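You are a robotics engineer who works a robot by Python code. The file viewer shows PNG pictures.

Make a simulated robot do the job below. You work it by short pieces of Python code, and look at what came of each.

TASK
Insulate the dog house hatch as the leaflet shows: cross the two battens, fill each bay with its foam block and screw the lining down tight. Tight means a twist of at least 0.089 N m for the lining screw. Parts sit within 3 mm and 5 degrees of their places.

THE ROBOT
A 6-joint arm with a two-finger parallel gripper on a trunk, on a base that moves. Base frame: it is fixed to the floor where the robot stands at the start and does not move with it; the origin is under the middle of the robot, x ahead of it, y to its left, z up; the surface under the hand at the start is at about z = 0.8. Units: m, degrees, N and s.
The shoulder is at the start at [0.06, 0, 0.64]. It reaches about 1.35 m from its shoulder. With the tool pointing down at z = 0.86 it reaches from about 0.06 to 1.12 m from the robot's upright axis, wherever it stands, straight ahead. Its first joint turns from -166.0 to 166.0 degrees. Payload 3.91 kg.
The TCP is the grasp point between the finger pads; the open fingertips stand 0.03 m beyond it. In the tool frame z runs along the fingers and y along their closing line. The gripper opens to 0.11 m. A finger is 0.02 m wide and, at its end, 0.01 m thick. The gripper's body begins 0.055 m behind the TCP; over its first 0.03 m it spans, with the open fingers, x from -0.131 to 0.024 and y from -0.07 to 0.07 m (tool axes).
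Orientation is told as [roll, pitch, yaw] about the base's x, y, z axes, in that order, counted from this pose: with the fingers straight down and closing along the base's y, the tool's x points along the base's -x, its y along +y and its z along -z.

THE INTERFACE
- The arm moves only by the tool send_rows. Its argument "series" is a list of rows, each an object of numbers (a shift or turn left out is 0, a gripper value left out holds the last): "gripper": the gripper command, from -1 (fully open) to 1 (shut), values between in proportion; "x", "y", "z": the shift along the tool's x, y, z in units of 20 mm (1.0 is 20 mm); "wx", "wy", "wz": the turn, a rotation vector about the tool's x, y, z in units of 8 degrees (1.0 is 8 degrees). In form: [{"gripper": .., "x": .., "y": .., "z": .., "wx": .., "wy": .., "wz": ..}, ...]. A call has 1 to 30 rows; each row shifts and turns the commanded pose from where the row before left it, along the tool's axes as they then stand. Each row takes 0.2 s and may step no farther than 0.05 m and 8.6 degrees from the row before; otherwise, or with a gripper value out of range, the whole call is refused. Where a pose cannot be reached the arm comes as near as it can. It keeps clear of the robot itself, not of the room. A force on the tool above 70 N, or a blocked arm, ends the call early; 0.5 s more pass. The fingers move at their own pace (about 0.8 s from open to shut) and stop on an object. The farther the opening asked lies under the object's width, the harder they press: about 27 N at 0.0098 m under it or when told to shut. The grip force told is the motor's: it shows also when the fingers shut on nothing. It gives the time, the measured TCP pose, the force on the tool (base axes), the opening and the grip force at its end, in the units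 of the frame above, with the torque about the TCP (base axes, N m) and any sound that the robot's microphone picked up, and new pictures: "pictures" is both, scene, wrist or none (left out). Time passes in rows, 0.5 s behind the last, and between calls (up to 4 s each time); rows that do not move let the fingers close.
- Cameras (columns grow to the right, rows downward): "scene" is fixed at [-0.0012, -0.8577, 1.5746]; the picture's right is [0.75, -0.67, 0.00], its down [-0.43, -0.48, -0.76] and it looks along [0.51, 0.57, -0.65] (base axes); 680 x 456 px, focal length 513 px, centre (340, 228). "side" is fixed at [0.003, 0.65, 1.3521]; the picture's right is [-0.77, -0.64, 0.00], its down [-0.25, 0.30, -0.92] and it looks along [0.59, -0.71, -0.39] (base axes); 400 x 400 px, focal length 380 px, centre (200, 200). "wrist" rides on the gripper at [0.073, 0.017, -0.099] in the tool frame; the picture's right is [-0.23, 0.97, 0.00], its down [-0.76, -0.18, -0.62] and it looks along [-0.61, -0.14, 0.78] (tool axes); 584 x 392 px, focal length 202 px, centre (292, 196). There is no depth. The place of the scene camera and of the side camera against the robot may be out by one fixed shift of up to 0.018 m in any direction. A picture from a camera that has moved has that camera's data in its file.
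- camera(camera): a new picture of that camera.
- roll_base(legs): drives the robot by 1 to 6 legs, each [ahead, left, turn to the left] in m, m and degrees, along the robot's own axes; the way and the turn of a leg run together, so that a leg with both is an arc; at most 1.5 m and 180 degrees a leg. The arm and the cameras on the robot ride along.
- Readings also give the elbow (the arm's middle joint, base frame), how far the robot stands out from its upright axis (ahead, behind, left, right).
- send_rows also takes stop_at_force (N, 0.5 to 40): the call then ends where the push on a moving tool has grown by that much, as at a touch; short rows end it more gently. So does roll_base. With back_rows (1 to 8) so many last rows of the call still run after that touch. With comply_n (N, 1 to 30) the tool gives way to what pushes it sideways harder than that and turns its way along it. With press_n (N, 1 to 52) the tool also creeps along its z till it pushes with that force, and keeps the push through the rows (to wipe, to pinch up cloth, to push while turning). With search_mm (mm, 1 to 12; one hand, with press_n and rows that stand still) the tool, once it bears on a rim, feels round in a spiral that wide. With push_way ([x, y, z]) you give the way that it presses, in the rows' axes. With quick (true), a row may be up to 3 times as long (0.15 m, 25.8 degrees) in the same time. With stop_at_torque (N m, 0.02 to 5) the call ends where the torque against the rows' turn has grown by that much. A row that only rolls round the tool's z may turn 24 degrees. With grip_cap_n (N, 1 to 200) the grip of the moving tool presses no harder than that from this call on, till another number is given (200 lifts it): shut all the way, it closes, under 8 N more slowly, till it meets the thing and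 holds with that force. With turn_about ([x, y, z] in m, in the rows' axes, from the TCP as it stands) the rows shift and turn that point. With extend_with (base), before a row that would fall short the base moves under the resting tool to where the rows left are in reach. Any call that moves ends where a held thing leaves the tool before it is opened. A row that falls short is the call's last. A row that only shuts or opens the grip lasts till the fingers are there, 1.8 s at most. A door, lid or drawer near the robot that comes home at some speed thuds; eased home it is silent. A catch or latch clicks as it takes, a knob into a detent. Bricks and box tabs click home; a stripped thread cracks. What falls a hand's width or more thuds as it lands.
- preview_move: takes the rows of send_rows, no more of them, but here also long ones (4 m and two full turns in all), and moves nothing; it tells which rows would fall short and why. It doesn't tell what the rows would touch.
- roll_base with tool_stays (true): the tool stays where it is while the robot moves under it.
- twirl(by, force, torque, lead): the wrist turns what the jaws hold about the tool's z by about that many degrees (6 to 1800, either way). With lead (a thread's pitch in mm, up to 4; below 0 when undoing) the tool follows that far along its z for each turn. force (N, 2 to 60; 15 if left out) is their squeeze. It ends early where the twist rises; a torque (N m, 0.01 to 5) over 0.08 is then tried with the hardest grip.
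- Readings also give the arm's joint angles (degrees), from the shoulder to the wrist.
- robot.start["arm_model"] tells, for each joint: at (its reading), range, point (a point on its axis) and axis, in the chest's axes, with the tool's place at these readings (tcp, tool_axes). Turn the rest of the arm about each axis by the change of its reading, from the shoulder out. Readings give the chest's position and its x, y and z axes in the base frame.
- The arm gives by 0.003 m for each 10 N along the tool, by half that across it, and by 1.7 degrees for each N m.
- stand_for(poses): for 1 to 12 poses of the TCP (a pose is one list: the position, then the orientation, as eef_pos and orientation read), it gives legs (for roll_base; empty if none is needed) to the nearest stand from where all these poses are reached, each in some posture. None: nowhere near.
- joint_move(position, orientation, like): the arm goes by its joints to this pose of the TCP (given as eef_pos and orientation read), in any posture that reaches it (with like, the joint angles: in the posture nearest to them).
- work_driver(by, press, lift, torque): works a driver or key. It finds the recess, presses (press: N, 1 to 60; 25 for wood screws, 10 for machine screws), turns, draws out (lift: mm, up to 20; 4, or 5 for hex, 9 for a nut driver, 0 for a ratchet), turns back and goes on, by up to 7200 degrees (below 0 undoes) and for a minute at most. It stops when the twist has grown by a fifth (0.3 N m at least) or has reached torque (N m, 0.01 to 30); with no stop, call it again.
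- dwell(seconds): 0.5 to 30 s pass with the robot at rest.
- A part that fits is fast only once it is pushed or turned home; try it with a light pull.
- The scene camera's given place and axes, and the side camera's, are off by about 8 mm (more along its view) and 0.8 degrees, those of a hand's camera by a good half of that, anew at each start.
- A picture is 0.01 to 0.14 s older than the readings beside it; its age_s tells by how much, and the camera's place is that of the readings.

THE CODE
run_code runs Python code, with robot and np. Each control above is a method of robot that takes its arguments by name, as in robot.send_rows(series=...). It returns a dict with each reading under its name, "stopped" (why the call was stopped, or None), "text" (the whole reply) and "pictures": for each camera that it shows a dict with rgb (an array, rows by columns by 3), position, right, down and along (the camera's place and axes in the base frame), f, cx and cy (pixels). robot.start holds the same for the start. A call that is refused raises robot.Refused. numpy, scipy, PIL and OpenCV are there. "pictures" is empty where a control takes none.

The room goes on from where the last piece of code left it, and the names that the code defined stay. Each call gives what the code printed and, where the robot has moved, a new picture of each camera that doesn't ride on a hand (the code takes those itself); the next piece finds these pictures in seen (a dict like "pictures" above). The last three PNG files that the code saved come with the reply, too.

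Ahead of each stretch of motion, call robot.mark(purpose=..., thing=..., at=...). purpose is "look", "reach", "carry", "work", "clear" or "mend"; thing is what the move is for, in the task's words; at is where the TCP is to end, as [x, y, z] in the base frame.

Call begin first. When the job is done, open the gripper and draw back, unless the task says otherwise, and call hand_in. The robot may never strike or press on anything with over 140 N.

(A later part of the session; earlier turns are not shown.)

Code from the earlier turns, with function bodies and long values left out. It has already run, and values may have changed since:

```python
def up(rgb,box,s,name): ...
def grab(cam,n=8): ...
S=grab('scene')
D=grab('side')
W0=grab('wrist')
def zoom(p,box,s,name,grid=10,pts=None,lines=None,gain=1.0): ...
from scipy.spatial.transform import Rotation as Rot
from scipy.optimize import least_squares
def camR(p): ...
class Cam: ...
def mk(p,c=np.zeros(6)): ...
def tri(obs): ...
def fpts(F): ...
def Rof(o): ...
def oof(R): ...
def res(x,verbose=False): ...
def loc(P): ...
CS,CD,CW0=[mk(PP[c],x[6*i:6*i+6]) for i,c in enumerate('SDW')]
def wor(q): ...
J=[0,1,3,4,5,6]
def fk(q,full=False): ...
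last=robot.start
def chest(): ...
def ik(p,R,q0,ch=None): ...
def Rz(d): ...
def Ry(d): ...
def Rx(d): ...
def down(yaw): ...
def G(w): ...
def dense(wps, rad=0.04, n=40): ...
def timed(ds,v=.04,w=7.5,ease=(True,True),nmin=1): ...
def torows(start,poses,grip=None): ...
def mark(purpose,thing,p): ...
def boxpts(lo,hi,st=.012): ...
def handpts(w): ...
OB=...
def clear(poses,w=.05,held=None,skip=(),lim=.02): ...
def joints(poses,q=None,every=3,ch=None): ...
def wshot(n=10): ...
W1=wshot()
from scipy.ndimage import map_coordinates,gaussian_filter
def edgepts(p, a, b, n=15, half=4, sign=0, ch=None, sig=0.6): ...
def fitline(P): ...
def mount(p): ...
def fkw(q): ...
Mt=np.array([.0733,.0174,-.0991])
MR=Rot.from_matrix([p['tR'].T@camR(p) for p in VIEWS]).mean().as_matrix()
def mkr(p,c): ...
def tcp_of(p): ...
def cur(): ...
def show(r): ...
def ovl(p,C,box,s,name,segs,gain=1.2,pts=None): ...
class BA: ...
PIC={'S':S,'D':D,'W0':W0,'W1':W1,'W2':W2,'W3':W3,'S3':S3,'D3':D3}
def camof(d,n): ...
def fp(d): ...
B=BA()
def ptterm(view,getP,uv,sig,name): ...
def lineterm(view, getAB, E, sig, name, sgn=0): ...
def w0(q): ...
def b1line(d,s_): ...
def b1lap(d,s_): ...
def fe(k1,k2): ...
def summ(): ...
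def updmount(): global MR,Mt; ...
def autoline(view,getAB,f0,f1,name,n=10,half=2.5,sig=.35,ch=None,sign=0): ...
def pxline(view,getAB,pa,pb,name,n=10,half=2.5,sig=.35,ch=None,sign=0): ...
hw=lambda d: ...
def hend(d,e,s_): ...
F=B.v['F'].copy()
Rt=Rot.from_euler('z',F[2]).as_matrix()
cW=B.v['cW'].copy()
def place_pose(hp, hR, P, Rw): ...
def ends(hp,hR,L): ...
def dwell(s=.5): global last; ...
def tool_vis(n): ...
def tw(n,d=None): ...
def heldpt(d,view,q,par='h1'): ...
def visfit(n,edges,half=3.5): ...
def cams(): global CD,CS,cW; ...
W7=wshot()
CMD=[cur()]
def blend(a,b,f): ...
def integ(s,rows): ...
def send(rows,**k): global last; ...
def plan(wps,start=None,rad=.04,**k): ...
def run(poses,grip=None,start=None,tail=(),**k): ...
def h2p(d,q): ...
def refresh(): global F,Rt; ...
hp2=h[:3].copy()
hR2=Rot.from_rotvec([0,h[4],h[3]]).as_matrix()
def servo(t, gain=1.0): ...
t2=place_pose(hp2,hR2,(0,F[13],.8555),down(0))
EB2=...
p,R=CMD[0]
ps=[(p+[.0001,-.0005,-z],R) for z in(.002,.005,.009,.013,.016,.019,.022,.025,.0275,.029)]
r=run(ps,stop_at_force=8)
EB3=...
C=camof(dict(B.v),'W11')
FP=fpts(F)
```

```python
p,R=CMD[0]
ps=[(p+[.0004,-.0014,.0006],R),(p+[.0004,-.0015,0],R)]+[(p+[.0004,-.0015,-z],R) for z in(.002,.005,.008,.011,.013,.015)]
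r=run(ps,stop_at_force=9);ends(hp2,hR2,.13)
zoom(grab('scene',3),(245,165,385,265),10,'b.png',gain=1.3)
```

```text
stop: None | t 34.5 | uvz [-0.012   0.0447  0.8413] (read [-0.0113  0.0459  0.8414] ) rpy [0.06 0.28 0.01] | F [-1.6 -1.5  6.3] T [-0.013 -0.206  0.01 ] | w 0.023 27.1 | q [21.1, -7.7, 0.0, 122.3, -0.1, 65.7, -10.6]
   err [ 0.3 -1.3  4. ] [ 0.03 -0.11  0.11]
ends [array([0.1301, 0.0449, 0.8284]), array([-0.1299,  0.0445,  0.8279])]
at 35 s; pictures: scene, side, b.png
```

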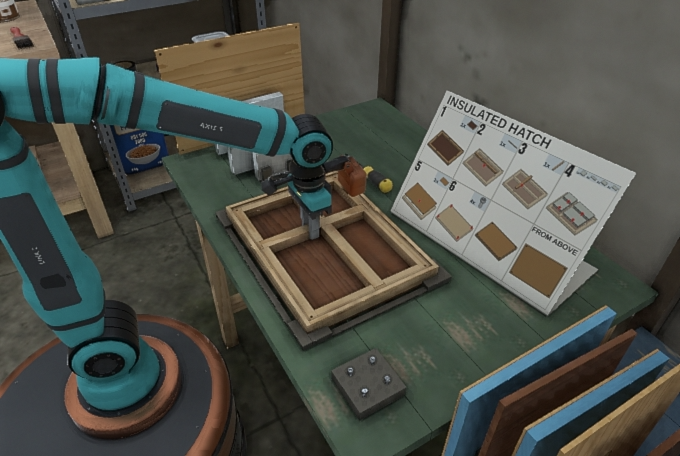

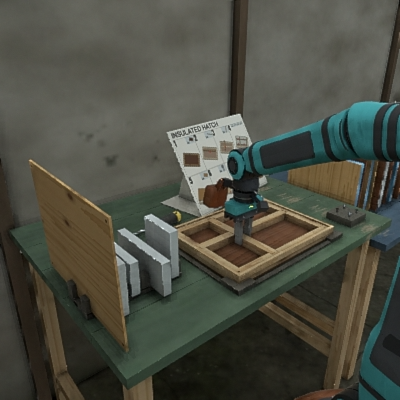

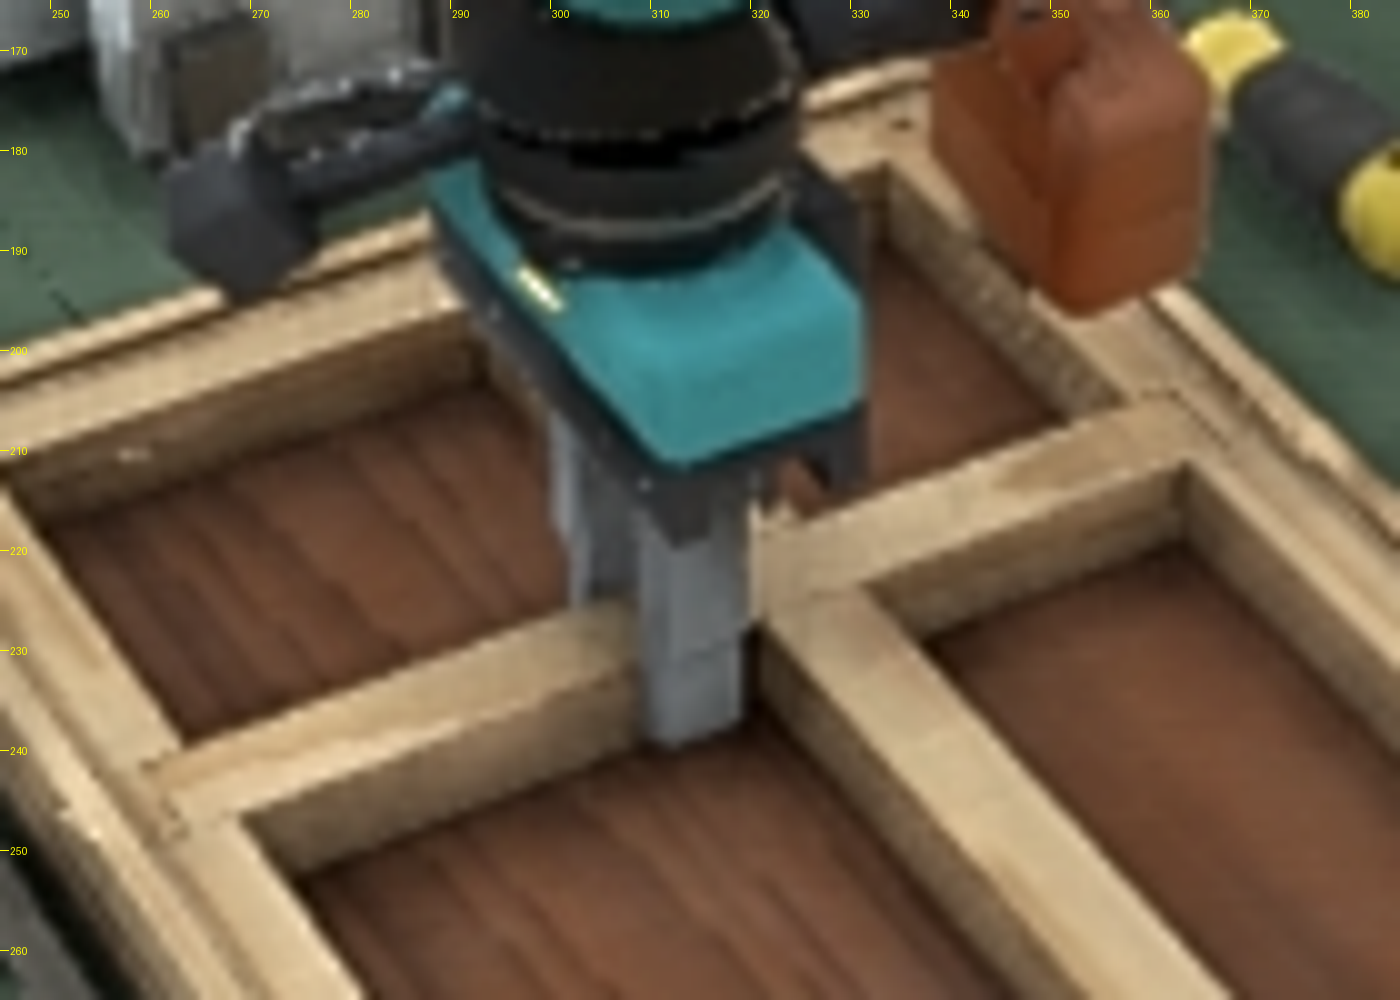

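```python
for k in B.v:
    if k[0]=='P': print(k,loc(B.v[k]))
def boxc(b):
    # b: centre u,v, bottom z, length(u), thickness(v), height, yaw, lean
    R=Rz(np.degrees(b[6]))@Rx(np.degrees(b[7]))
    return {(i,j,k):wor(np.array(b[:3])+R@[i*b[3]/2,j*b[4]/2,k*b[5]]) for i in(-1,1) for j in(-1,1) for k in(0,1)}
def boxedges(c): return [(c[a],c[b]) for a in c for b in c if a<b and sum(x!=y for x,y in zip(a,b))==1]
FB=dict(f1=[.029,.298,.809,.111,.022,.126,0,0],f2=[.029,.353,.809,.201,.022,.086,0,0],f3=[.029,.407,.809,.111,.022,.086,0,0],f4=[.029,.462,.809,.201,.022,.126,0,0])
segs=sum([boxedges(boxc(b)) for b in FB.values()],[])
d=dict(B.v)
ovl(S,CS,(195,80,315,190),11,'a.png',segs);ovl(W0,camof(d,'W0'),(330,0,584,200),5.5,'b.png',segs,1.0);ovl(W1,camof(d,'W1'),(0,80,160,290),6,'c.png',segs,1.5)
```

```text
Pf1a [-0.0306  0.3092  0.9363]
Pf1b [-0.0298  0.2868  0.9368]
Pf1c [0.0819 0.2863 0.9358]
Pf1d [0.0808 0.3093 0.9366]
Pf2a [-0.0768  0.3641  0.8969]
Pf2b [-0.0736  0.3417  0.8964]
Pf2c [0.1257 0.3423 0.898 ]
Pf2e [-0.0744  0.342   0.8101]
Pf3a [-0.0306  0.4177  0.8973]
Pf3b [-0.0305  0.397   0.8976]
Pf3c [0.0792 0.3946 0.8991]
Pf3d [0.0794 0.4163 0.8996]
Pf4b [-0.0743  0.4518  0.9354]
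Pf4c [0.1283 0.4564 0.933 ]
Pf4d [0.1269 0.4756 0.9359]
Pf4e [-0.0753  0.4525  0.8104]
PlhNT [-0.1546  0.5182  1.0826]
PlhNB [-0.1545  0.5106  0.8199]
PlhFB [0.2054 0.5053 0.8225]
PtNL [-0.2089  0.5344  0.7994]
Pb1n [0.2716 0.1143 0.8221]
Pb1f [0.2974 0.114  0.8221]
Pb1a [0.2731 0.2599 0.8238]
Pb1b [0.298  0.2597 0.8241]
Ptip [0.2295 0.2944 0.8027]
Pdh [0.2275 0.1037 0.8305]
Ps1 [-0.0882 -0.3178  0.8345]
Ps2 [-0.1316 -0.317   0.8353]
Ps3 [-0.0879 -0.3608  0.835 ]
Ps4 [-0.1316 -0.361   0.8346]
at 35 s; pictures: a.png, b.png, c.png
```

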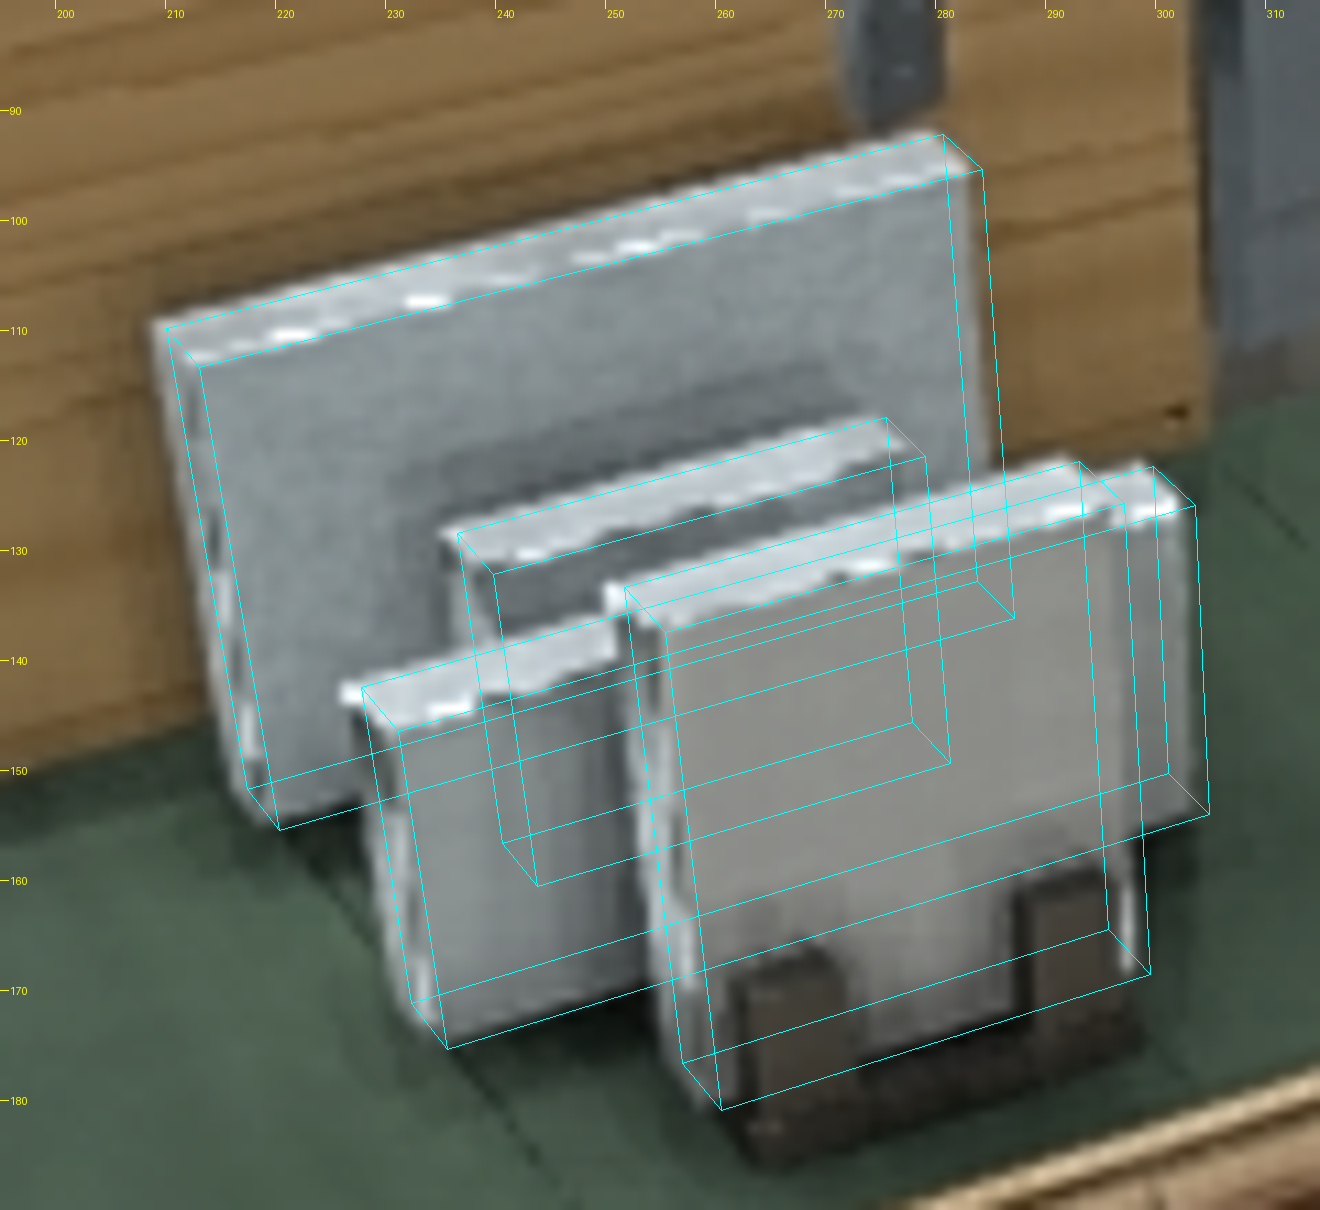

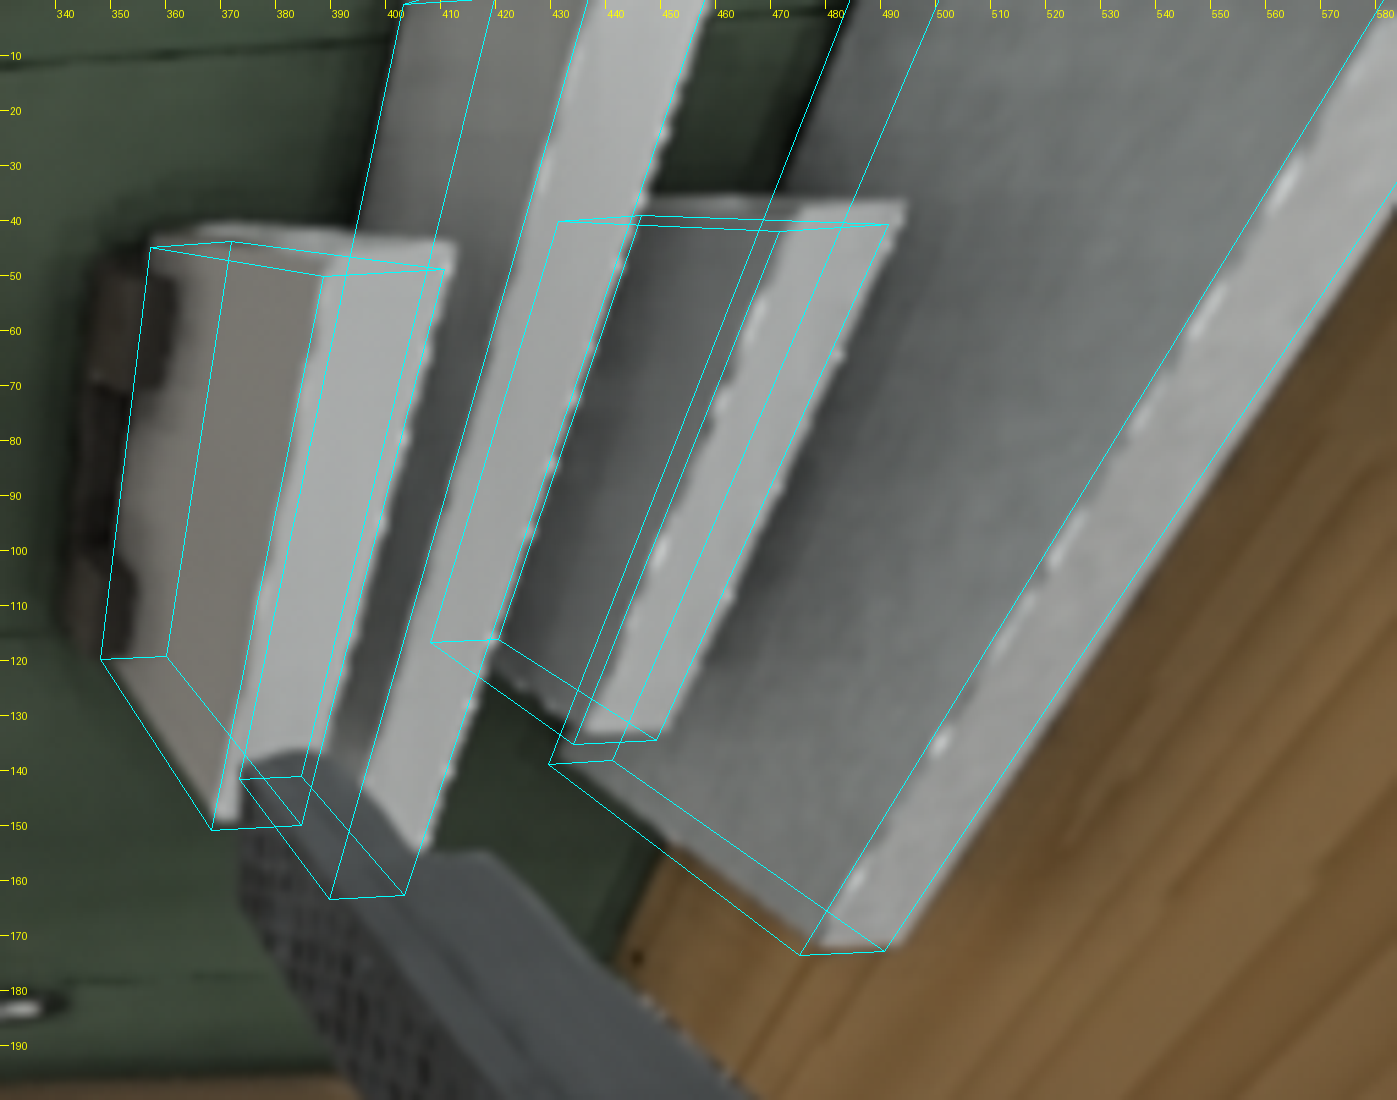

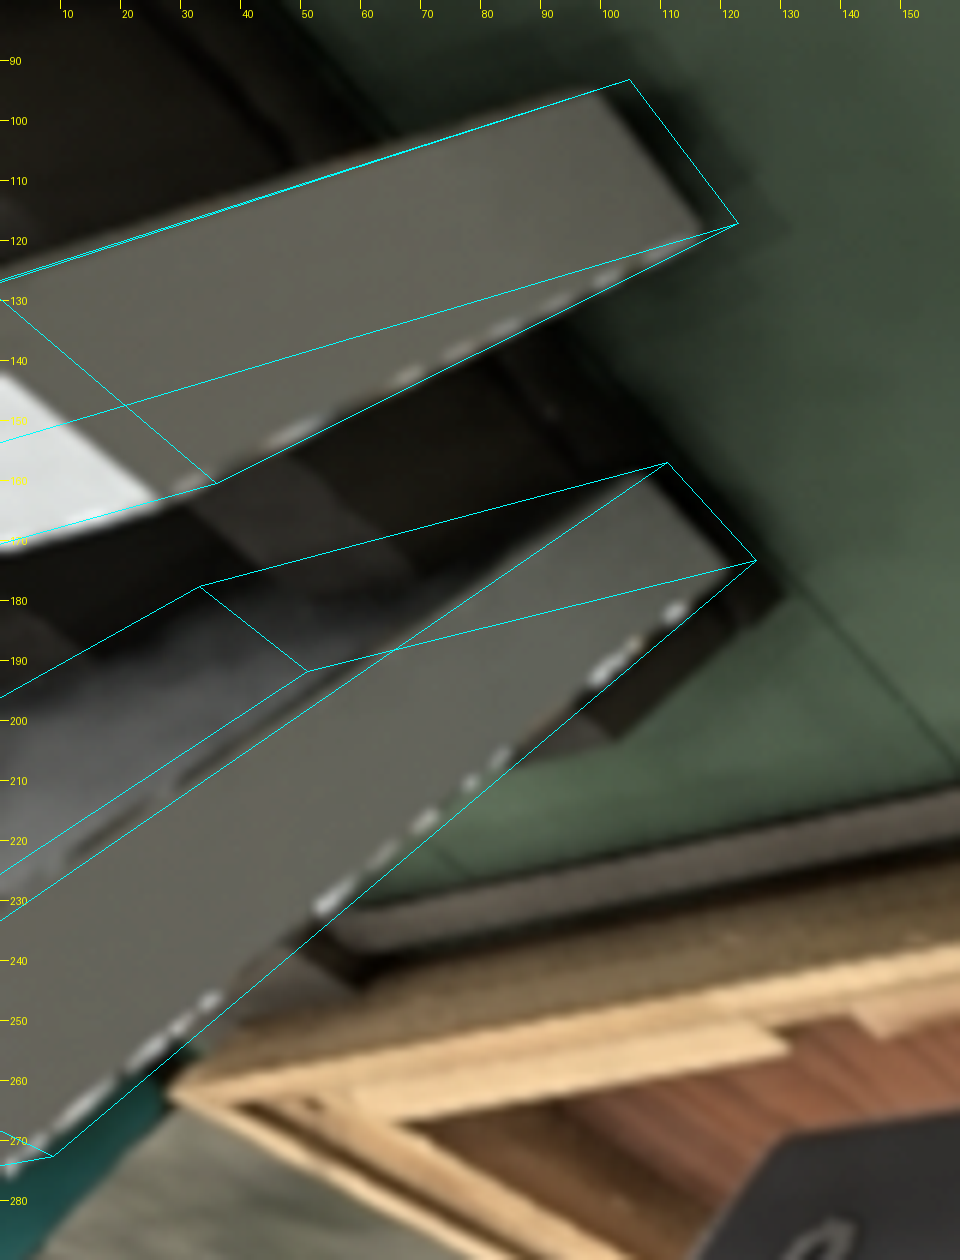

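```python
def ray_hits_box(o,P,Rb,c,hs,eps=.0015):
    # does the segment o->P (N,3) pass through the box (shrunk by eps)?
    a=(o-c)@Rb;d=(P-o)@Rb;hs=np.array(hs)-eps
    with np.errstate(divide='ignore',invalid='ignore'):
        t1=(-hs-a)/d;t2=(hs-a)/d
    tn=np.minimum(t1,t2).max(1);tf=np.maximum(t1,t2).min(1)
    return (tn<tf)&(tn<.995)&(tf>0)
def handboxes(tp,tR,w):
    L=[((-.012,w/2-.001,-.06),(.012,w/2+.019,.032)),((-.012,-w/2-.019,-.06),(.012,-w/2+.001,.032)),((-.027,-.073,-.13),(.027,.073,-.052)),((-.133,-.045,-.15),(-.05,.045,-.053)),((-.055,-.055,-.3),(.055,.055,-.13))]
    return [(tR,tp+tR@((np.array(a)+b)/2),(np.array(b)-a)/2+.0015) for a,b in L]
def boxpose(b):
    R=Rt@Rz(np.degrees(b[6]))@Rx(np.degrees(b[7]));return R,wor(b[:3])+R@[0,0,b[5]/2],np.array(b[3:6])/2
CORN=[(i,j,k) for i in(-1,1) for j in(-1,1) for k in(-1,1)]
EDG=[(np.array(a),np.array(b)) for a in CORN for b in CORN if a<b and sum(x!=y for x,y in zip(a,b))==1]
def boxobs(p,C,box,occ,half=2.5,mincon=12,crease=True,step=3,excl=None):
    R,c,hs=box;g=p['rgb'].astype(float).mean(2);H,Wd=g.shape;out=[]
    oc=(C.t-c)@R
    for a,b in EDG:
        ax=[k for k in range(3) if a[k]==b[k]];vis=[oc[k]*a[k]>hs[k] for k in ax]
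        if not any(vis) or (all(vis) and not crease): continue
        A,Bb=c+R@(a*hs),c+R@(b*hs);fs=np.linspace(.08,.92,120);P=A+(Bb-A)*fs[:,None]
        z=(P-C.t)@C.R[:,2];Q=C.proj(P);ok=(z>.02)&(Q[:,0]>5)&(Q[:,0]<Wd-5)&(Q[:,1]>5)&(Q[:,1]<H-5)
        for Rb,cb,hb in occ: ok&=~ray_hits_box(C.t,P,Rb,cb,hb+.003)
        if excl is not None: ok&=~excl(Q)
        idx=np.where(ok)[0]
        if len(idx)<6: continue
        t=Q[idx[-1]]-Q[idx[0]]
        if np.linalg.norm(t)<4: continue
        t/=np.linalg.norm(t);nn=np.array([-t[1],t[0]]);pts=[];lastq=None
        gs=gaussian_filter(g,.6);ss=np.arange(-half,half+.01,.1);sg=[]
        for i in idx:
            if lastq is not None and np.linalg.norm(Q[i]-lastq)<step: continue
            lastq=q=Q[i]
            pr=np.mean([map_coordinates(gs,[q[1]+ss*nn[1]+k*t[1]-.5,q[0]+ss*nn[0]+k*t[0]-.5],order=1,mode='nearest') for k in(-1,0,1)],0)
            dd=gaussian_filter(np.gradient(pr)*10,4);j=np.argmax(np.abs(dd))
            if 1<j<len(ss)-2 and abs(dd[j])*2.5>mincon: pts.append(q+nn*ss[j]);sg.append(np.sign(dd[j]))
        E=np.array(pts)
        while len(E)>3:
            cc,dd=fitline(E);e=np.abs((E-cc)@[-dd[1],dd[0]])
            if e.max()<.6: break
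            E=np.delete(E,e.argmax(),0)
        if len(E)>=2: out.append((a,b,E,all(vis),nn*np.sign(np.sum(sg))))
    return out
def lres(C,A,Bb,E,bright=None,bias=.08):
    if bright is not None: E=E+bright*bias
    n=np.cross(C.R.T@(A-C.t),C.R.T@(Bb-C.t));n=n/np.hypot(n[0],n[1])
    return n[0]*(E[:,0]-C.cx)+n[1]*(E[:,1]-C.cy)+n[2]*C.f
def boxres(C,box,obs,sig=.3):
    R,c,hs=box
    return np.concatenate([lres(C,c+R@(a*hs),c+R@(b*hs),E,br)/(sig*(2 if cr else 1)*np.sqrt(max(1,len(E)/5))) for a,b,E,cr,br in obs]+[np.zeros(1)])
FB=dict(f1=[.0255,.298,.810,.111,.022,.1265,0,0],f2=[.0255,.353,.81,.201,.022,.0865,0,0],f3=[.0255,.408,.81,.111,.022,.0865,0,0],f4=[.0255,.463,.81,.201,.022,.1265,0,0],lin=[.0255,.506,.81,.385,.005,.284,0,-.028])
d=dict(B.v);VW={n:camof(d,n) for n in('S','D','W0','W1')}
rk=(Rt,wor((.0255,.4,.82)),np.array([.042,.13,.022]))
for it,half in enumerate((3,2,1.5)):
  for k in FB:
    OBS={}
    for n,C in VW.items():
        tp,tR=tw(n if n[0]=='W' else 'W0')
        occ=[boxpose(FB[j]) for j in FB if j!=k]+handboxes(tp,tR,.11 if n!='W1' else .05)+[rk]
        OBS[n]=boxobs(PIC[n],C,boxpose(FB[k]),occ,half*(1.5 if n[0]=='W' else .8),mincon=10)
    b0=np.array(FB[k]);sg=np.array([.01,.01,.003,.01,.002,.01,.03,.03])
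    s=least_squares(lambda b:np.r_[np.concatenate([boxres(VW[n],boxpose(b),OBS[n]) for n in VW]),(b-b0)/sg],b0,loss='cauchy',x_scale=sg)
    FB[k]=list(s.x)
    if it==2: print(k,s.x,np.sqrt(np.diag(np.linalg.inv(s.jac.T@s.jac)))[:6],{n:len(o) for n,o in OBS.items()})
def bsegs(box): R,c,hs=box;return [(c+R@(a*hs),c+R@(b*hs)) for a,b in EDG]
segs=sum([bsegs(boxpose(b)) for b in FB.values()],[])
ovl(S,CS,(145,25,325,195),7,'a.png',segs);ovl(D,CD,(20,150,200,360),6,'b.png',segs)
```

```text
f1 [ 0.0249  0.298   0.8107  0.1105  0.0228  0.1259  0.0011 -0.0006] [0.0002 0.0003 0.0003 0.0004 0.0002 0.0004] {'S': 7, 'D': 7, 'W0': 7, 'W1': 3}
f2 [0.0251 0.3531 0.8113 0.2002 0.023  0.0858 0.0027 0.0016] [0.0003 0.0002 0.0003 0.0005 0.0001 0.0003] {'S': 7, 'D': 9, 'W0': 3, 'W1': 4}
f3 [ 0.025   0.4081  0.8115  0.1114  0.0225  0.0853 -0.0062  0.006 ] [0.0001 0.0003 0.0002 0.0003 0.0004 0.0004] {'S': 4, 'D': 6, 'W0': 7, 'W1': 2}
f4 [0.0255 0.464  0.8105 0.2006 0.0229 0.1256 0.0055 0.0077] [0.0003 0.0006 0.0008 0.0006 0.0004 0.001 ] {'S': 7, 'D': 3, 'W0': 5, 'W1': 0}
lin [ 0.0248  0.509   0.811   0.3822  0.0049  0.2834  0.0014 -0.03  ] [0.0012 0.0003 0.0004 0.0025 0.0004 0.0005] {'S': 5, 'D': 6, 'W0': 0, 'W1': 0}
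at 35 s; pictures: a.png, b.png
```

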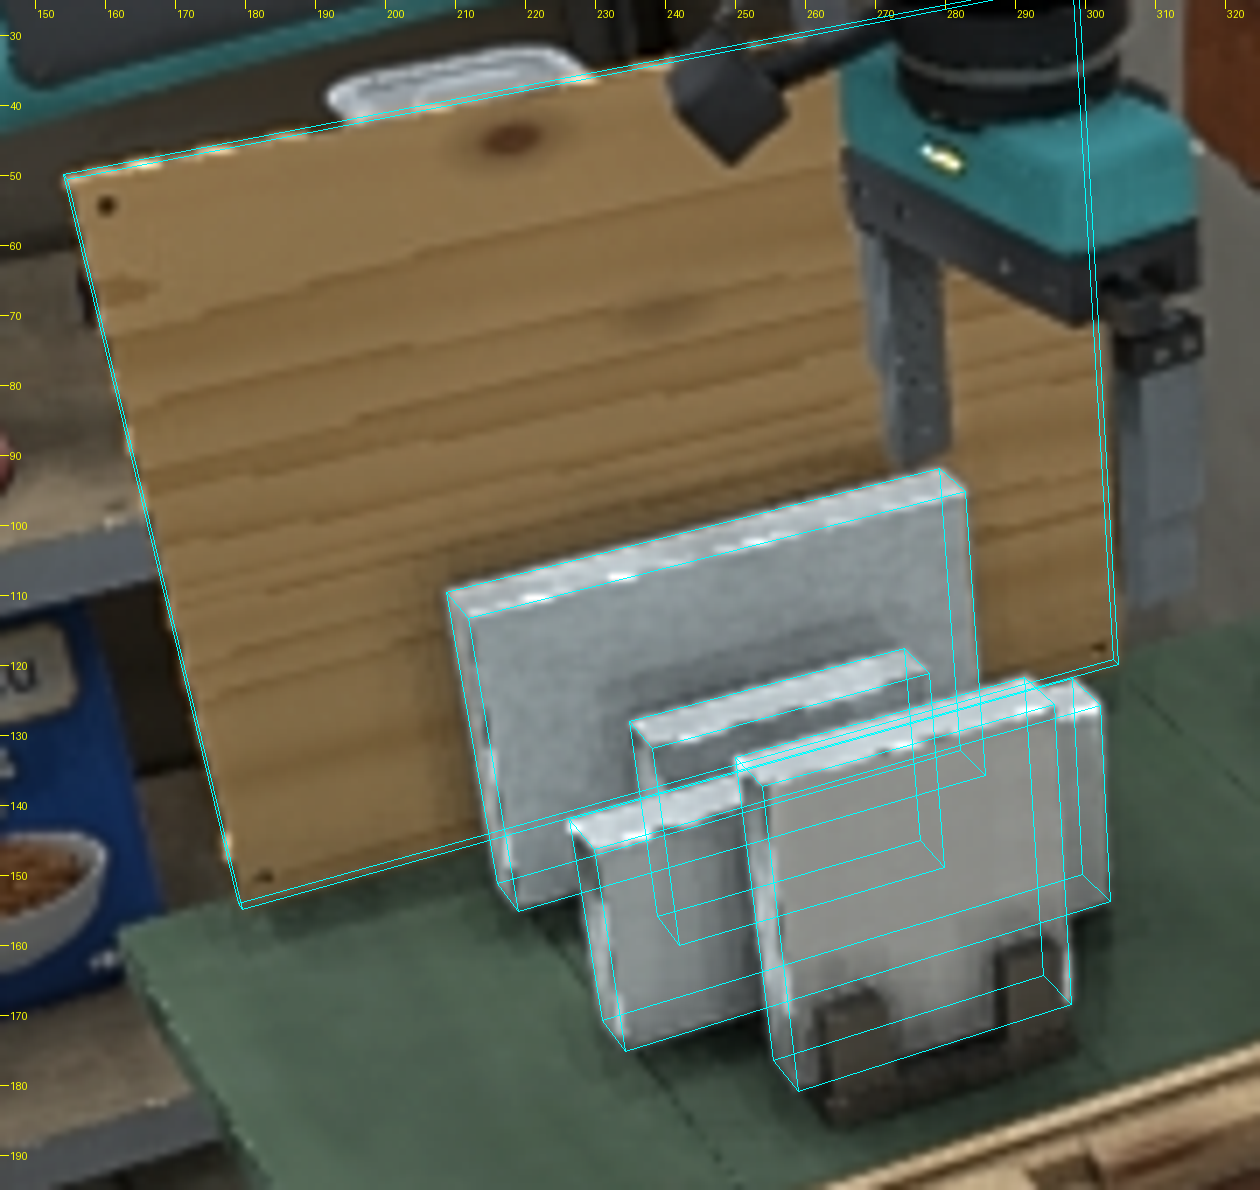

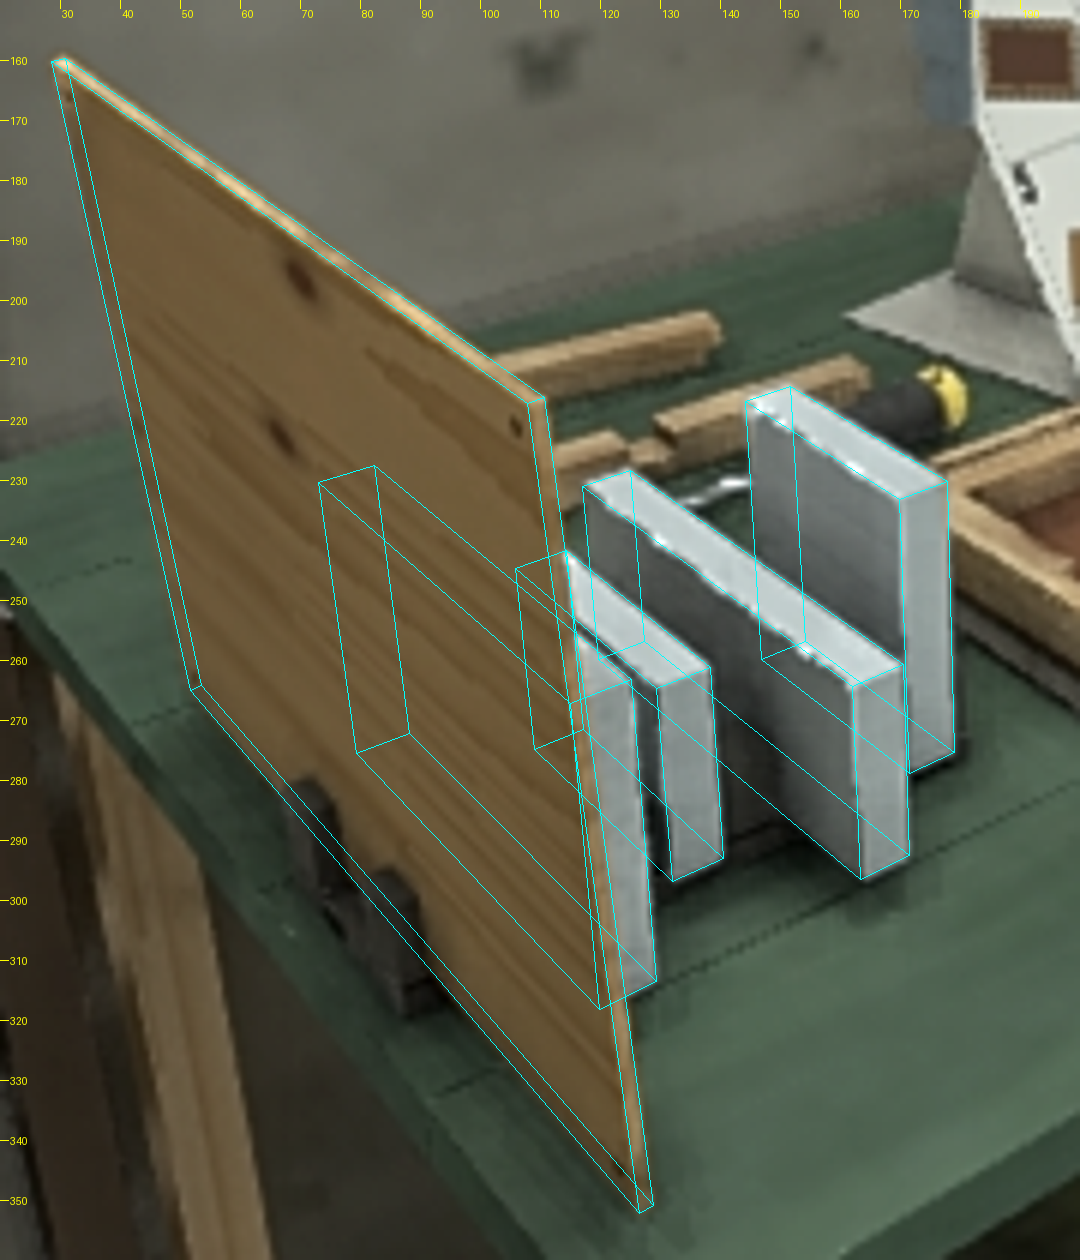

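```python
CT=Cam(MR@Rot.from_rotvec(cW[3:]).as_matrix(),Mt+MR@cW[:3],201.9,292,196)   # wrist camera in the tool frame
zoom(W7,(170,120,420,270),5.5,'a.png',gain=1.6,pts=[CT.proj(q) for q in [(.01,.025,.03),(.01,.035,.03),(.01,.035,0),(.01,.041,0),(.01,-.025,.03),(-.01,-.025,.03),(.01,-.035,.03),(.01,-.041,0),(.01,.041,-.05),(.01,-.041,-.05)]])
for uv in((130,269),(469,220),(528,284),(88,329)): print(uv,CT.onplane(uv,(.024,0,0),np.array([1.,0,0])))
for uv in((328,148),(343,146),(351,166),(360,166),(386,224),(254,164),(241,166),(234,188),(225,192),(201,249)): print(uv,CT.onplane(uv,(.01,0,0),np.array([1.,0,0])))
print('base',loc([*last['robot x, y, heading'][:2],0]))
for uv in((105,237),(131,210),(230,348),(0,232)): print('floor',loc(CS.onz(uv,0)))
def layR(th,side): # tool z ahead and down by th; side=+1: tool x to the left
    z=np.array([np.cos(np.radians(th)),0,-np.sin(np.radians(th))]);xx=np.array([0,side,0.]);return np.column_stack([xx,np.cross(z,xx),z])
ZF=F[3]-.024
BAY=dict(f1=(.008,.1133),f2=(.120,-.0683),f3=(.120,.1133),f4=(.008,-.0683))
DIM=dict(f1=(.1103,.0228,.1255),f2=(.2003,.0228,.0855),f3=(.1103,.0228,.0855),f4=(.2003,.0228,.1255))
def foampose(k,th,side,back=0,up=0):
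    L,t,H=DIM[k];R=layR(th,side);n=np.array([np.sin(np.radians(th)),0,np.cos(np.radians(th))]);z=R[:,2]
    c=np.array([BAY[k][0]-back-(z*H/2+n*t/2)[0],BAY[k][1],ZF+up-(z*H/2-n*t/2)[2]]);return c,R
def chest_at(u,v,hd):
    Rb=Rz(hd);b=wor((u,v,0));return b+Rb@[.061,0,.64],Rb
DEP=.016
for st in((-.56,.40,-10),(-.62,.36,-10),(-.66,.42,-10)):
  for side in(1,-1):
    out=[]
    for k in BAY:
        c,R=foampose(k,25,side);p=c-R[:,2]*(DIM[k][2]/2-DEP+.03)
        q,e=ik(wor(p),Rt@R,[50,-10,0,120,-60,60,90*side+50],chest_at(*st));out.append(q[J].round(0))
    R=layR(8,side);q,e=ik(wor((-.155,0,.862)),Rt@R,[50,-10,0,120,-60,60,90*side+50],chest_at(*st));out.append(q[J].round(0))
    print(st,side);print(np.array(out))
```

```text
(130, 269) [ 0.024  -0.0534 -0.0558]
(469, 220) [ 0.024   0.0537 -0.0565]
(528, 284) [ 0.024   0.0533 -0.0743]
(88, 329) [ 0.024  -0.0537 -0.0742]
(328, 148) [0.01   0.026  0.0302]
(343, 146) [0.01   0.0356 0.0285]
(351, 166) [0.01  0.035 0.003]
(360, 166) [0.01   0.0395 0.0013]
(386, 224) [ 0.01    0.038  -0.0416]
(254, 164) [ 0.01   -0.0261  0.03  ]
(241, 166) [ 0.01   -0.0361  0.0312]
(234, 188) [ 0.01   -0.035   0.0044]
(225, 192) [ 0.01   -0.0403  0.002 ]
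(201, 249) [ 0.01   -0.0402 -0.0396]
base [-0.5458  0.1233  0.    ]
floor [-0.4212  1.328   0.    ]
floor [-0.2702  1.4694  0.    ]
floor [-0.1562  0.459   0.    ]
floor [-0.8312  1.609   0.    ]
(-0.56, 0.4, -10) 1
[[  57.  -18.  141.  -96.  -49.  157.]
 [  54.    6.  120.  -93.  -47.  154.]
 [  41.   -6.  133.  -83.  -36.  151.]
 [  68.   -1.  126. -100.  -58.  153.]
 [  71.   -5.  138.  -82.  -70.  136.]]
(-0.56, 0.4, -10) -1
[[  57.  -18.  141.  -96.  -49.  -23.]
 [  54.    6.  120.  -93.  -47.  -26.]
 [  41.   -6.  133.  -83.  -36.  -29.]
 [  68.   -1.  126. -100.  -58.  -27.]
 [  71.   -5.  138.  -82.  -70.  -44.]]
(-0.62, 0.36, -10) 1
[[ 45. -17. 140. -90. -39. 158.]
 [ 47.   7. 119. -89. -41. 154.]
 [ 32.  -4. 131. -75. -29. 149.]
 [ 60.  -2. 127. -96. -52. 154.]
 [ 61.  -6. 140. -75. -63. 135.]]
(-0.62, 0.36, -10) -1
[[ 45. -17. 140. -90. -39. -22.]
 [ 47.   7. 119. -89. -41. -26.]
 [ 32.  -4. 131. -75. -29. -31.]
 [ 60.  -2. 127. -96. -52. -26.]
 [ 61.  -6. 140. -75. -63. -45.]]
(-0.66, 0.42, -10) 1
[[ 47. -10. 134. -90. -41. 155.]
 [ 48.  13. 111. -91. -42. 157.]
 [ 35.   2. 124. -79. -32. 151.]
 [ 60.   4. 120. -97. -51. 155.]
 [ 60.   1. 132. -74. -63. 135.]]
(-0.66, 0.42, -10) -1
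[[ 47. -10. 134. -90. -41. -25.]
 [ 48.  13. 111. -91. -42. -23.]
 [ 35.   2. 124. -79. -32. -29.]
 [ 59.   4. 120. -97. -51. -25.]
 [ 60.   1. 132. -74. -63. -45.]]
at 35 s; pictures: a.png
```

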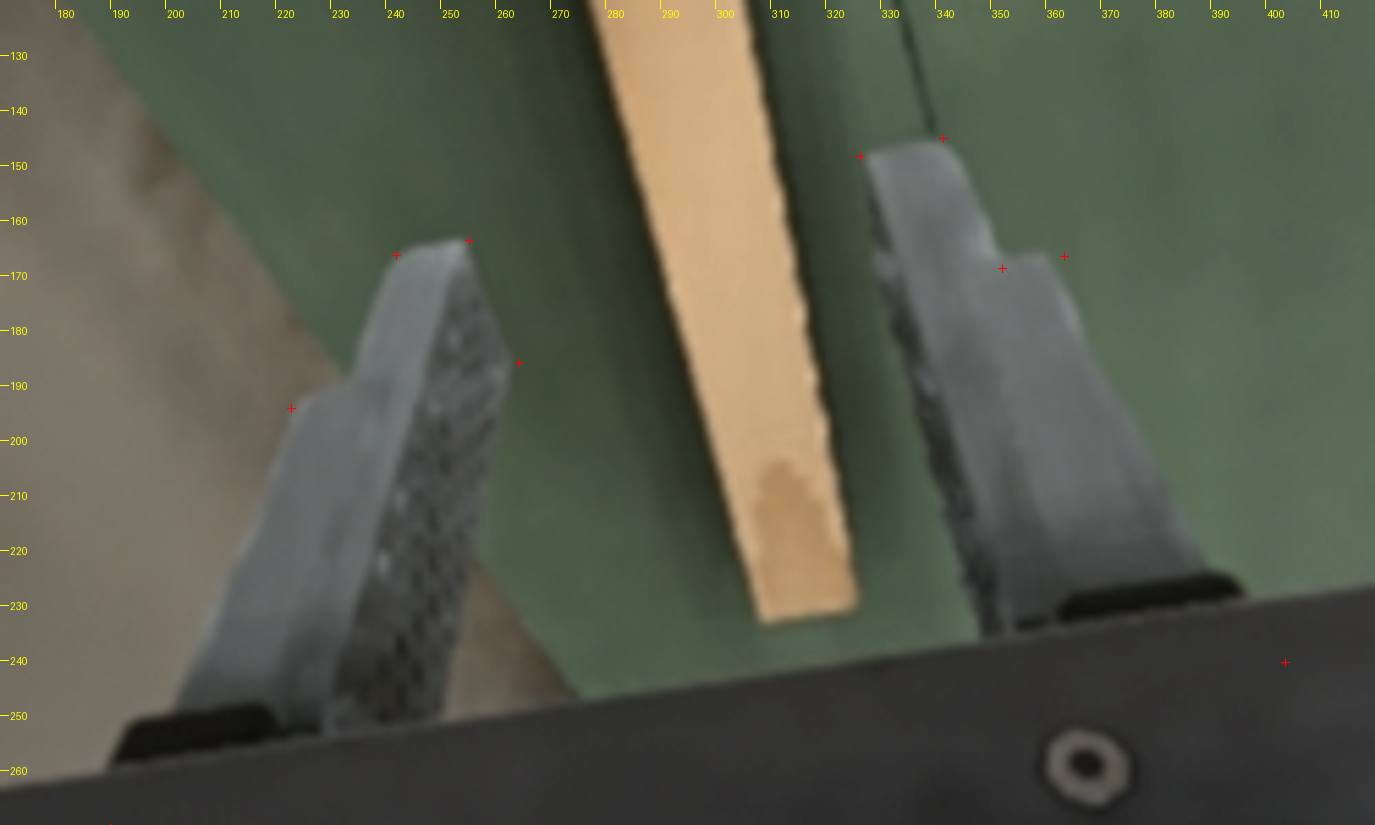

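```python
def handpts(w):
    return dict(tip=np.vstack([boxpts((-.01,w/2,0),(.01,w/2+.0105,.03),.005),boxpts((-.01,-w/2-.0105,0),(.01,-w/2,.03),.005)]),
      fing=np.vstack([boxpts((-.011,w/2,-.055),(.011,w/2+.016,.003),.006),boxpts((-.011,-w/2-.016,-.055),(.011,-w/2,.003),.006)]),
      body=boxpts((-.026,-.056,-.105),(.025,.056,-.055)),orange=boxpts((-.131,-.04,-.14),(-.05,.04,-.055)),cam=boxpts((.055,-.005,-.135),(.102,.042,-.088)),
      wrist=np.vstack([[[r*np.cos(a),r*np.sin(a),z] for a in np.linspace(0,6.28,20)] for z,r in[(-.105,.042),(-.125,.042),(-.145,.044),(-.165,.05),(-.185,.06),(-.205,.065),(-.23,.06),(-.25,.05)]]))
zl=F[3]
OB.update(fix=((-.169,-.219,.79),(.169,.219,.8045)),cN=((-.169,-.219,.79),(-.15,.219,.812)),wN=((-.15,-.2,.8),(-.12,.2,zl)),wF=((.12,-.2,.8),(.15,.2,zl)),wL=((-.15,.17,.8),(.15,.2,zl+.005)),wR=((-.15,-.2,.8),(.15,-.17,zl+.005)),
  rN=((-.15,-.2,.8),(-.142,.2,zl+.005)),rF=((.142,-.2,.8),(.15,.2,zl+.005)),bl=((.008,-.17,.8),(.032,.17,zl)),bs=((-.12,.033,.8),(.12,.057,zl)),lin=((-.167,.508,.8),(.217,.52,1.095)))
p,R=CMD[0]
t=(np.array([.119,.041,1.0]),down(0))
ps=[(p+[0,0,.003],R)]+plan([(p+[0,0,.07],R),t],start=(p+[0,0,.003],R),rad=.06)
clear(ps,.04)
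mark('clear','short batten',t[0])
r=run(ps,grip=G(.042))
mark('reach','foam block',(.025,.298,1.0))
dlt=Rz(-last['robot x, y, heading'][2])@Rt@np.array([-.094,.257,0]);print(dlt)
last=robot.roll_base(legs=[[float(dlt[0]),float(dlt[1]),0]]);show(last);CMD[0]=cur();print(last['robot x, y, heading'])
W12=wshot();PIC['W12']=W12
segs=sum([bsegs(boxpose(b)) for b in FB.values()],[]);C=mk(W12,cW)
segs=[s for s in segs if min((s[0]-C.t)@C.R[:,2],(s[1]-C.t)@C.R[:,2])>.02]
ovl(W12,C,(0,0,584,300),2.4,'a.png',segs,1.0)
```

```text
9 rows; near: {('tip', 'table'): (0.0102, 0), ('tip', 'fix'): (0.0057, 0), ('tip', 'bl'): (0.0103, 0), ('tip', 'bs'): (0.007, 1), ('fing', 'bl'): (0.0125, 0), ('fing', 'bs'): (0.011, 0)}
stop: None | t 37.4 | uvz [0.1211 0.0402 1.0001] (read [0.1208 0.0406 1.0009] ) rpy [-0.28 -0.03  0.15] | F [ 0.8 -0.2  0.2] T [0.03  0.005 0.   ] | w 0.0422 0.1 | q [19.2, 1.6, 0.0, 95.7, -0.3, 82.6, -8.7]
   err [ 2.1 -0.8  0.1] [-0.28 -0.03  0.15]
[-0.0466  0.2697  0.    ]
stop: None | t 39.4 | uvz [0.027  0.2938 0.9994] (read [0.0254 0.2953 1.    ] ) rpy [-0.21  0.05 -0.17] | F [-0.8  0.4 -1.1] T [ 0.002 -0.01  -0.02 ] | w 0.0422 0.0 | q [19.1, 1.6, 0.0, 95.7, -0.4, 82.6, -8.6]
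[-0.0446, 0.2672, -0.1]
at 39 s; pictures: scene, side, a.png
```

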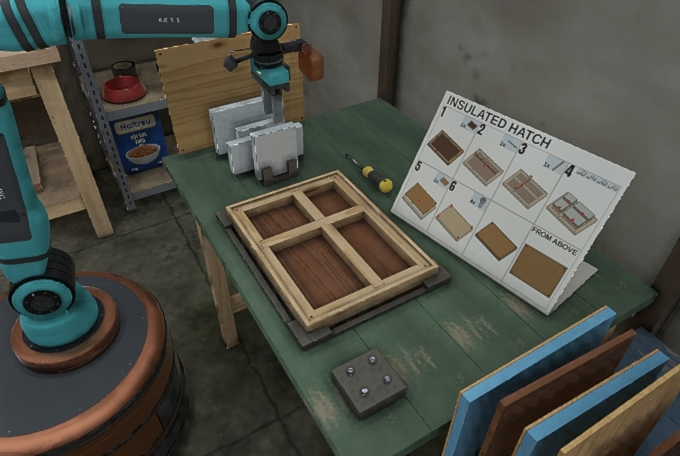

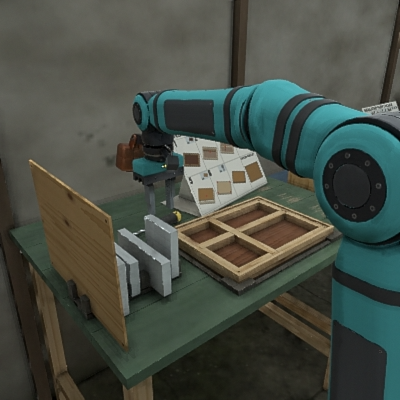

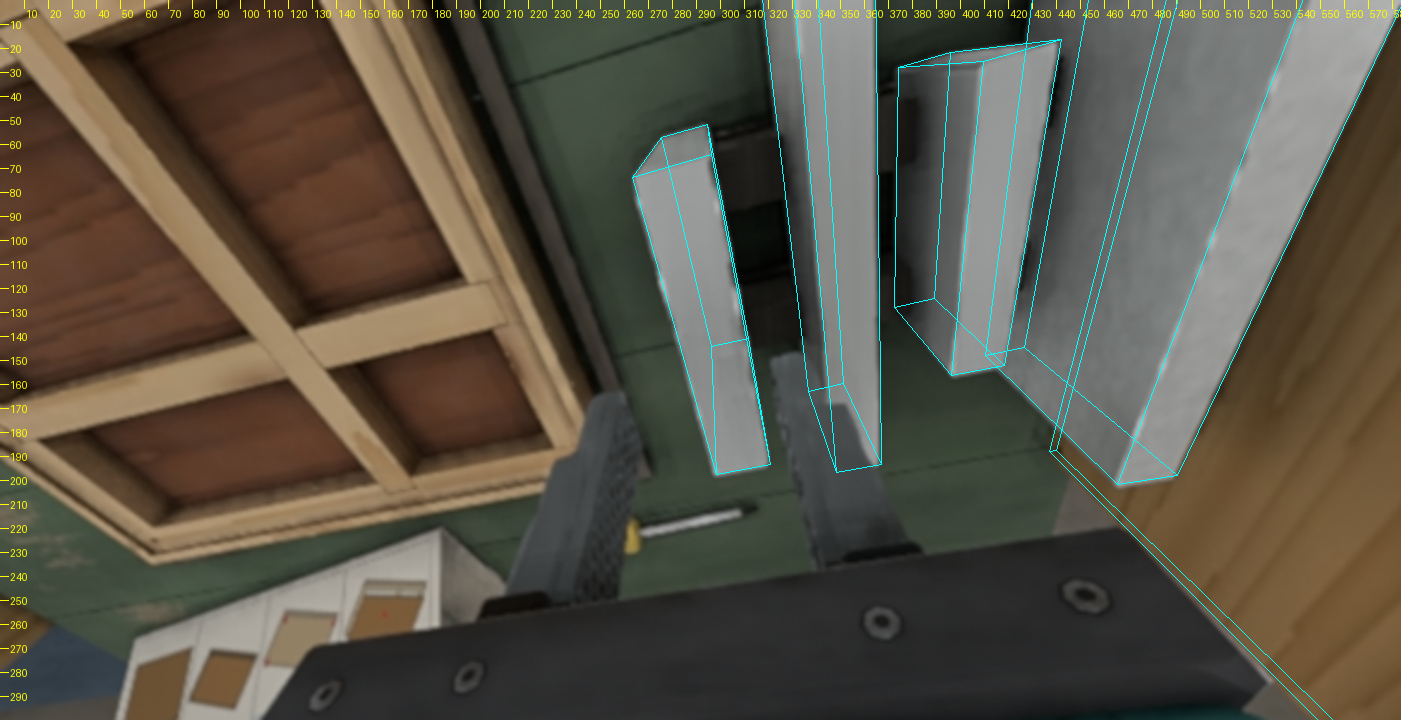

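```python
g=(np.array([FB['f1'][0],FB['f1'][1],.9366+.03-DEP]),down(0))
mark('reach','foam block',g[0])
r=run(plan([g],v=.02),tail=[dict(gripper=1.0)],grip_cap_n=12)
W13=wshot();PIC['W13']=W13;zoom(W13,(120,0,480,270),3.5,'a.png',grid=20)
def tool_for(k,th,back=0,up=0,hp=None,hR=np.eye(3)):
    c,R=foampose(k,th,1,back,up)
    if hp is None: hp=np.array([0,0,DIM[k][2]/2-DEP+.03])
    return place_pose(hp,hR,c,R)
for k in BAY:
    for th in(20,24,28):
        print(k,th,end=' ');clear([tool_for(k,th)],.03,skip=('f1','f2','f3','f4'),lim=.012)
```

```text
stop: None | t 42.0 | uvz [0.0237 0.3005 0.9508] (read [0.0257 0.3    0.9511] ) rpy [-0.11  0.34  0.01] | F [-0.6 -0.5 -1.4] T [-0.005  0.03  -0.02 ] | w 0.0224 10.1 | q [18.8, 1.9, 0.0, 100.5, -0.3, 77.8, -8.3]
   err [-1.1  2.5  0.2] [-0.11  0.34  0.01]
f1 20 1 rows; near: {('tip', 'wN'): (0.0046, 0), ('tip', 'rN'): (0.0083, 0), ('fing', 'wN'): (0.0043, 0), ('fing', 'rN'): (0.0022, 0)}
f1 24 1 rows; near: {('fing', 'rN'): (0.0113, 0)}
f1 28 1 rows; near: {}
f2 20 1 rows; near: {('tip', 'fix'): (0.0108, 0), ('tip', 'bl'): (-0.0062, 0), ('fing', 'bl'): (-0.0068, 0), ('body', 'fix'): (0.0112, 0), ('orange', 'wR'): (-0.003, 0)}
f2 24 1 rows; near: {('tip', 'bl'): (-0.0022, 0), ('fing', 'bl'): (-0.0027, 0), ('orange', 'wR'): (0.0077, 0)}
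f2 28 1 rows; near: {('tip', 'bl'): (0.0018, 0), ('fing', 'bl'): (0.004, 0)}
f3 20 1 rows; near: {('tip', 'fix'): (0.0108, 0), ('tip', 'bl'): (-0.0062, 0), ('fing', 'bl'): (-0.0068, 0), ('body', 'fix'): (0.0112, 0), ('orange', 'bs'): (0.002, 0)}
f3 24 1 rows; near: {('tip', 'bl'): (-0.0022, 0), ('fing', 'bl'): (-0.0027, 0)}
f3 28 1 rows; near: {('tip', 'bl'): (0.0018, 0), ('fing', 'bl'): (0.004, 0)}
f4 20 1 rows; near: {('tip', 'wN'): (0.0046, 0), ('tip', 'rN'): (0.0083, 0), ('fing', 'wN'): (0.0043, 0), ('fing', 'rN'): (0.0022, 0)}
f4 24 1 rows; near: {('fing', 'rN'): (0.0113, 0)}
f4 28 1 rows; near: {}
at 42 s; pictures: scene, side, a.png
```

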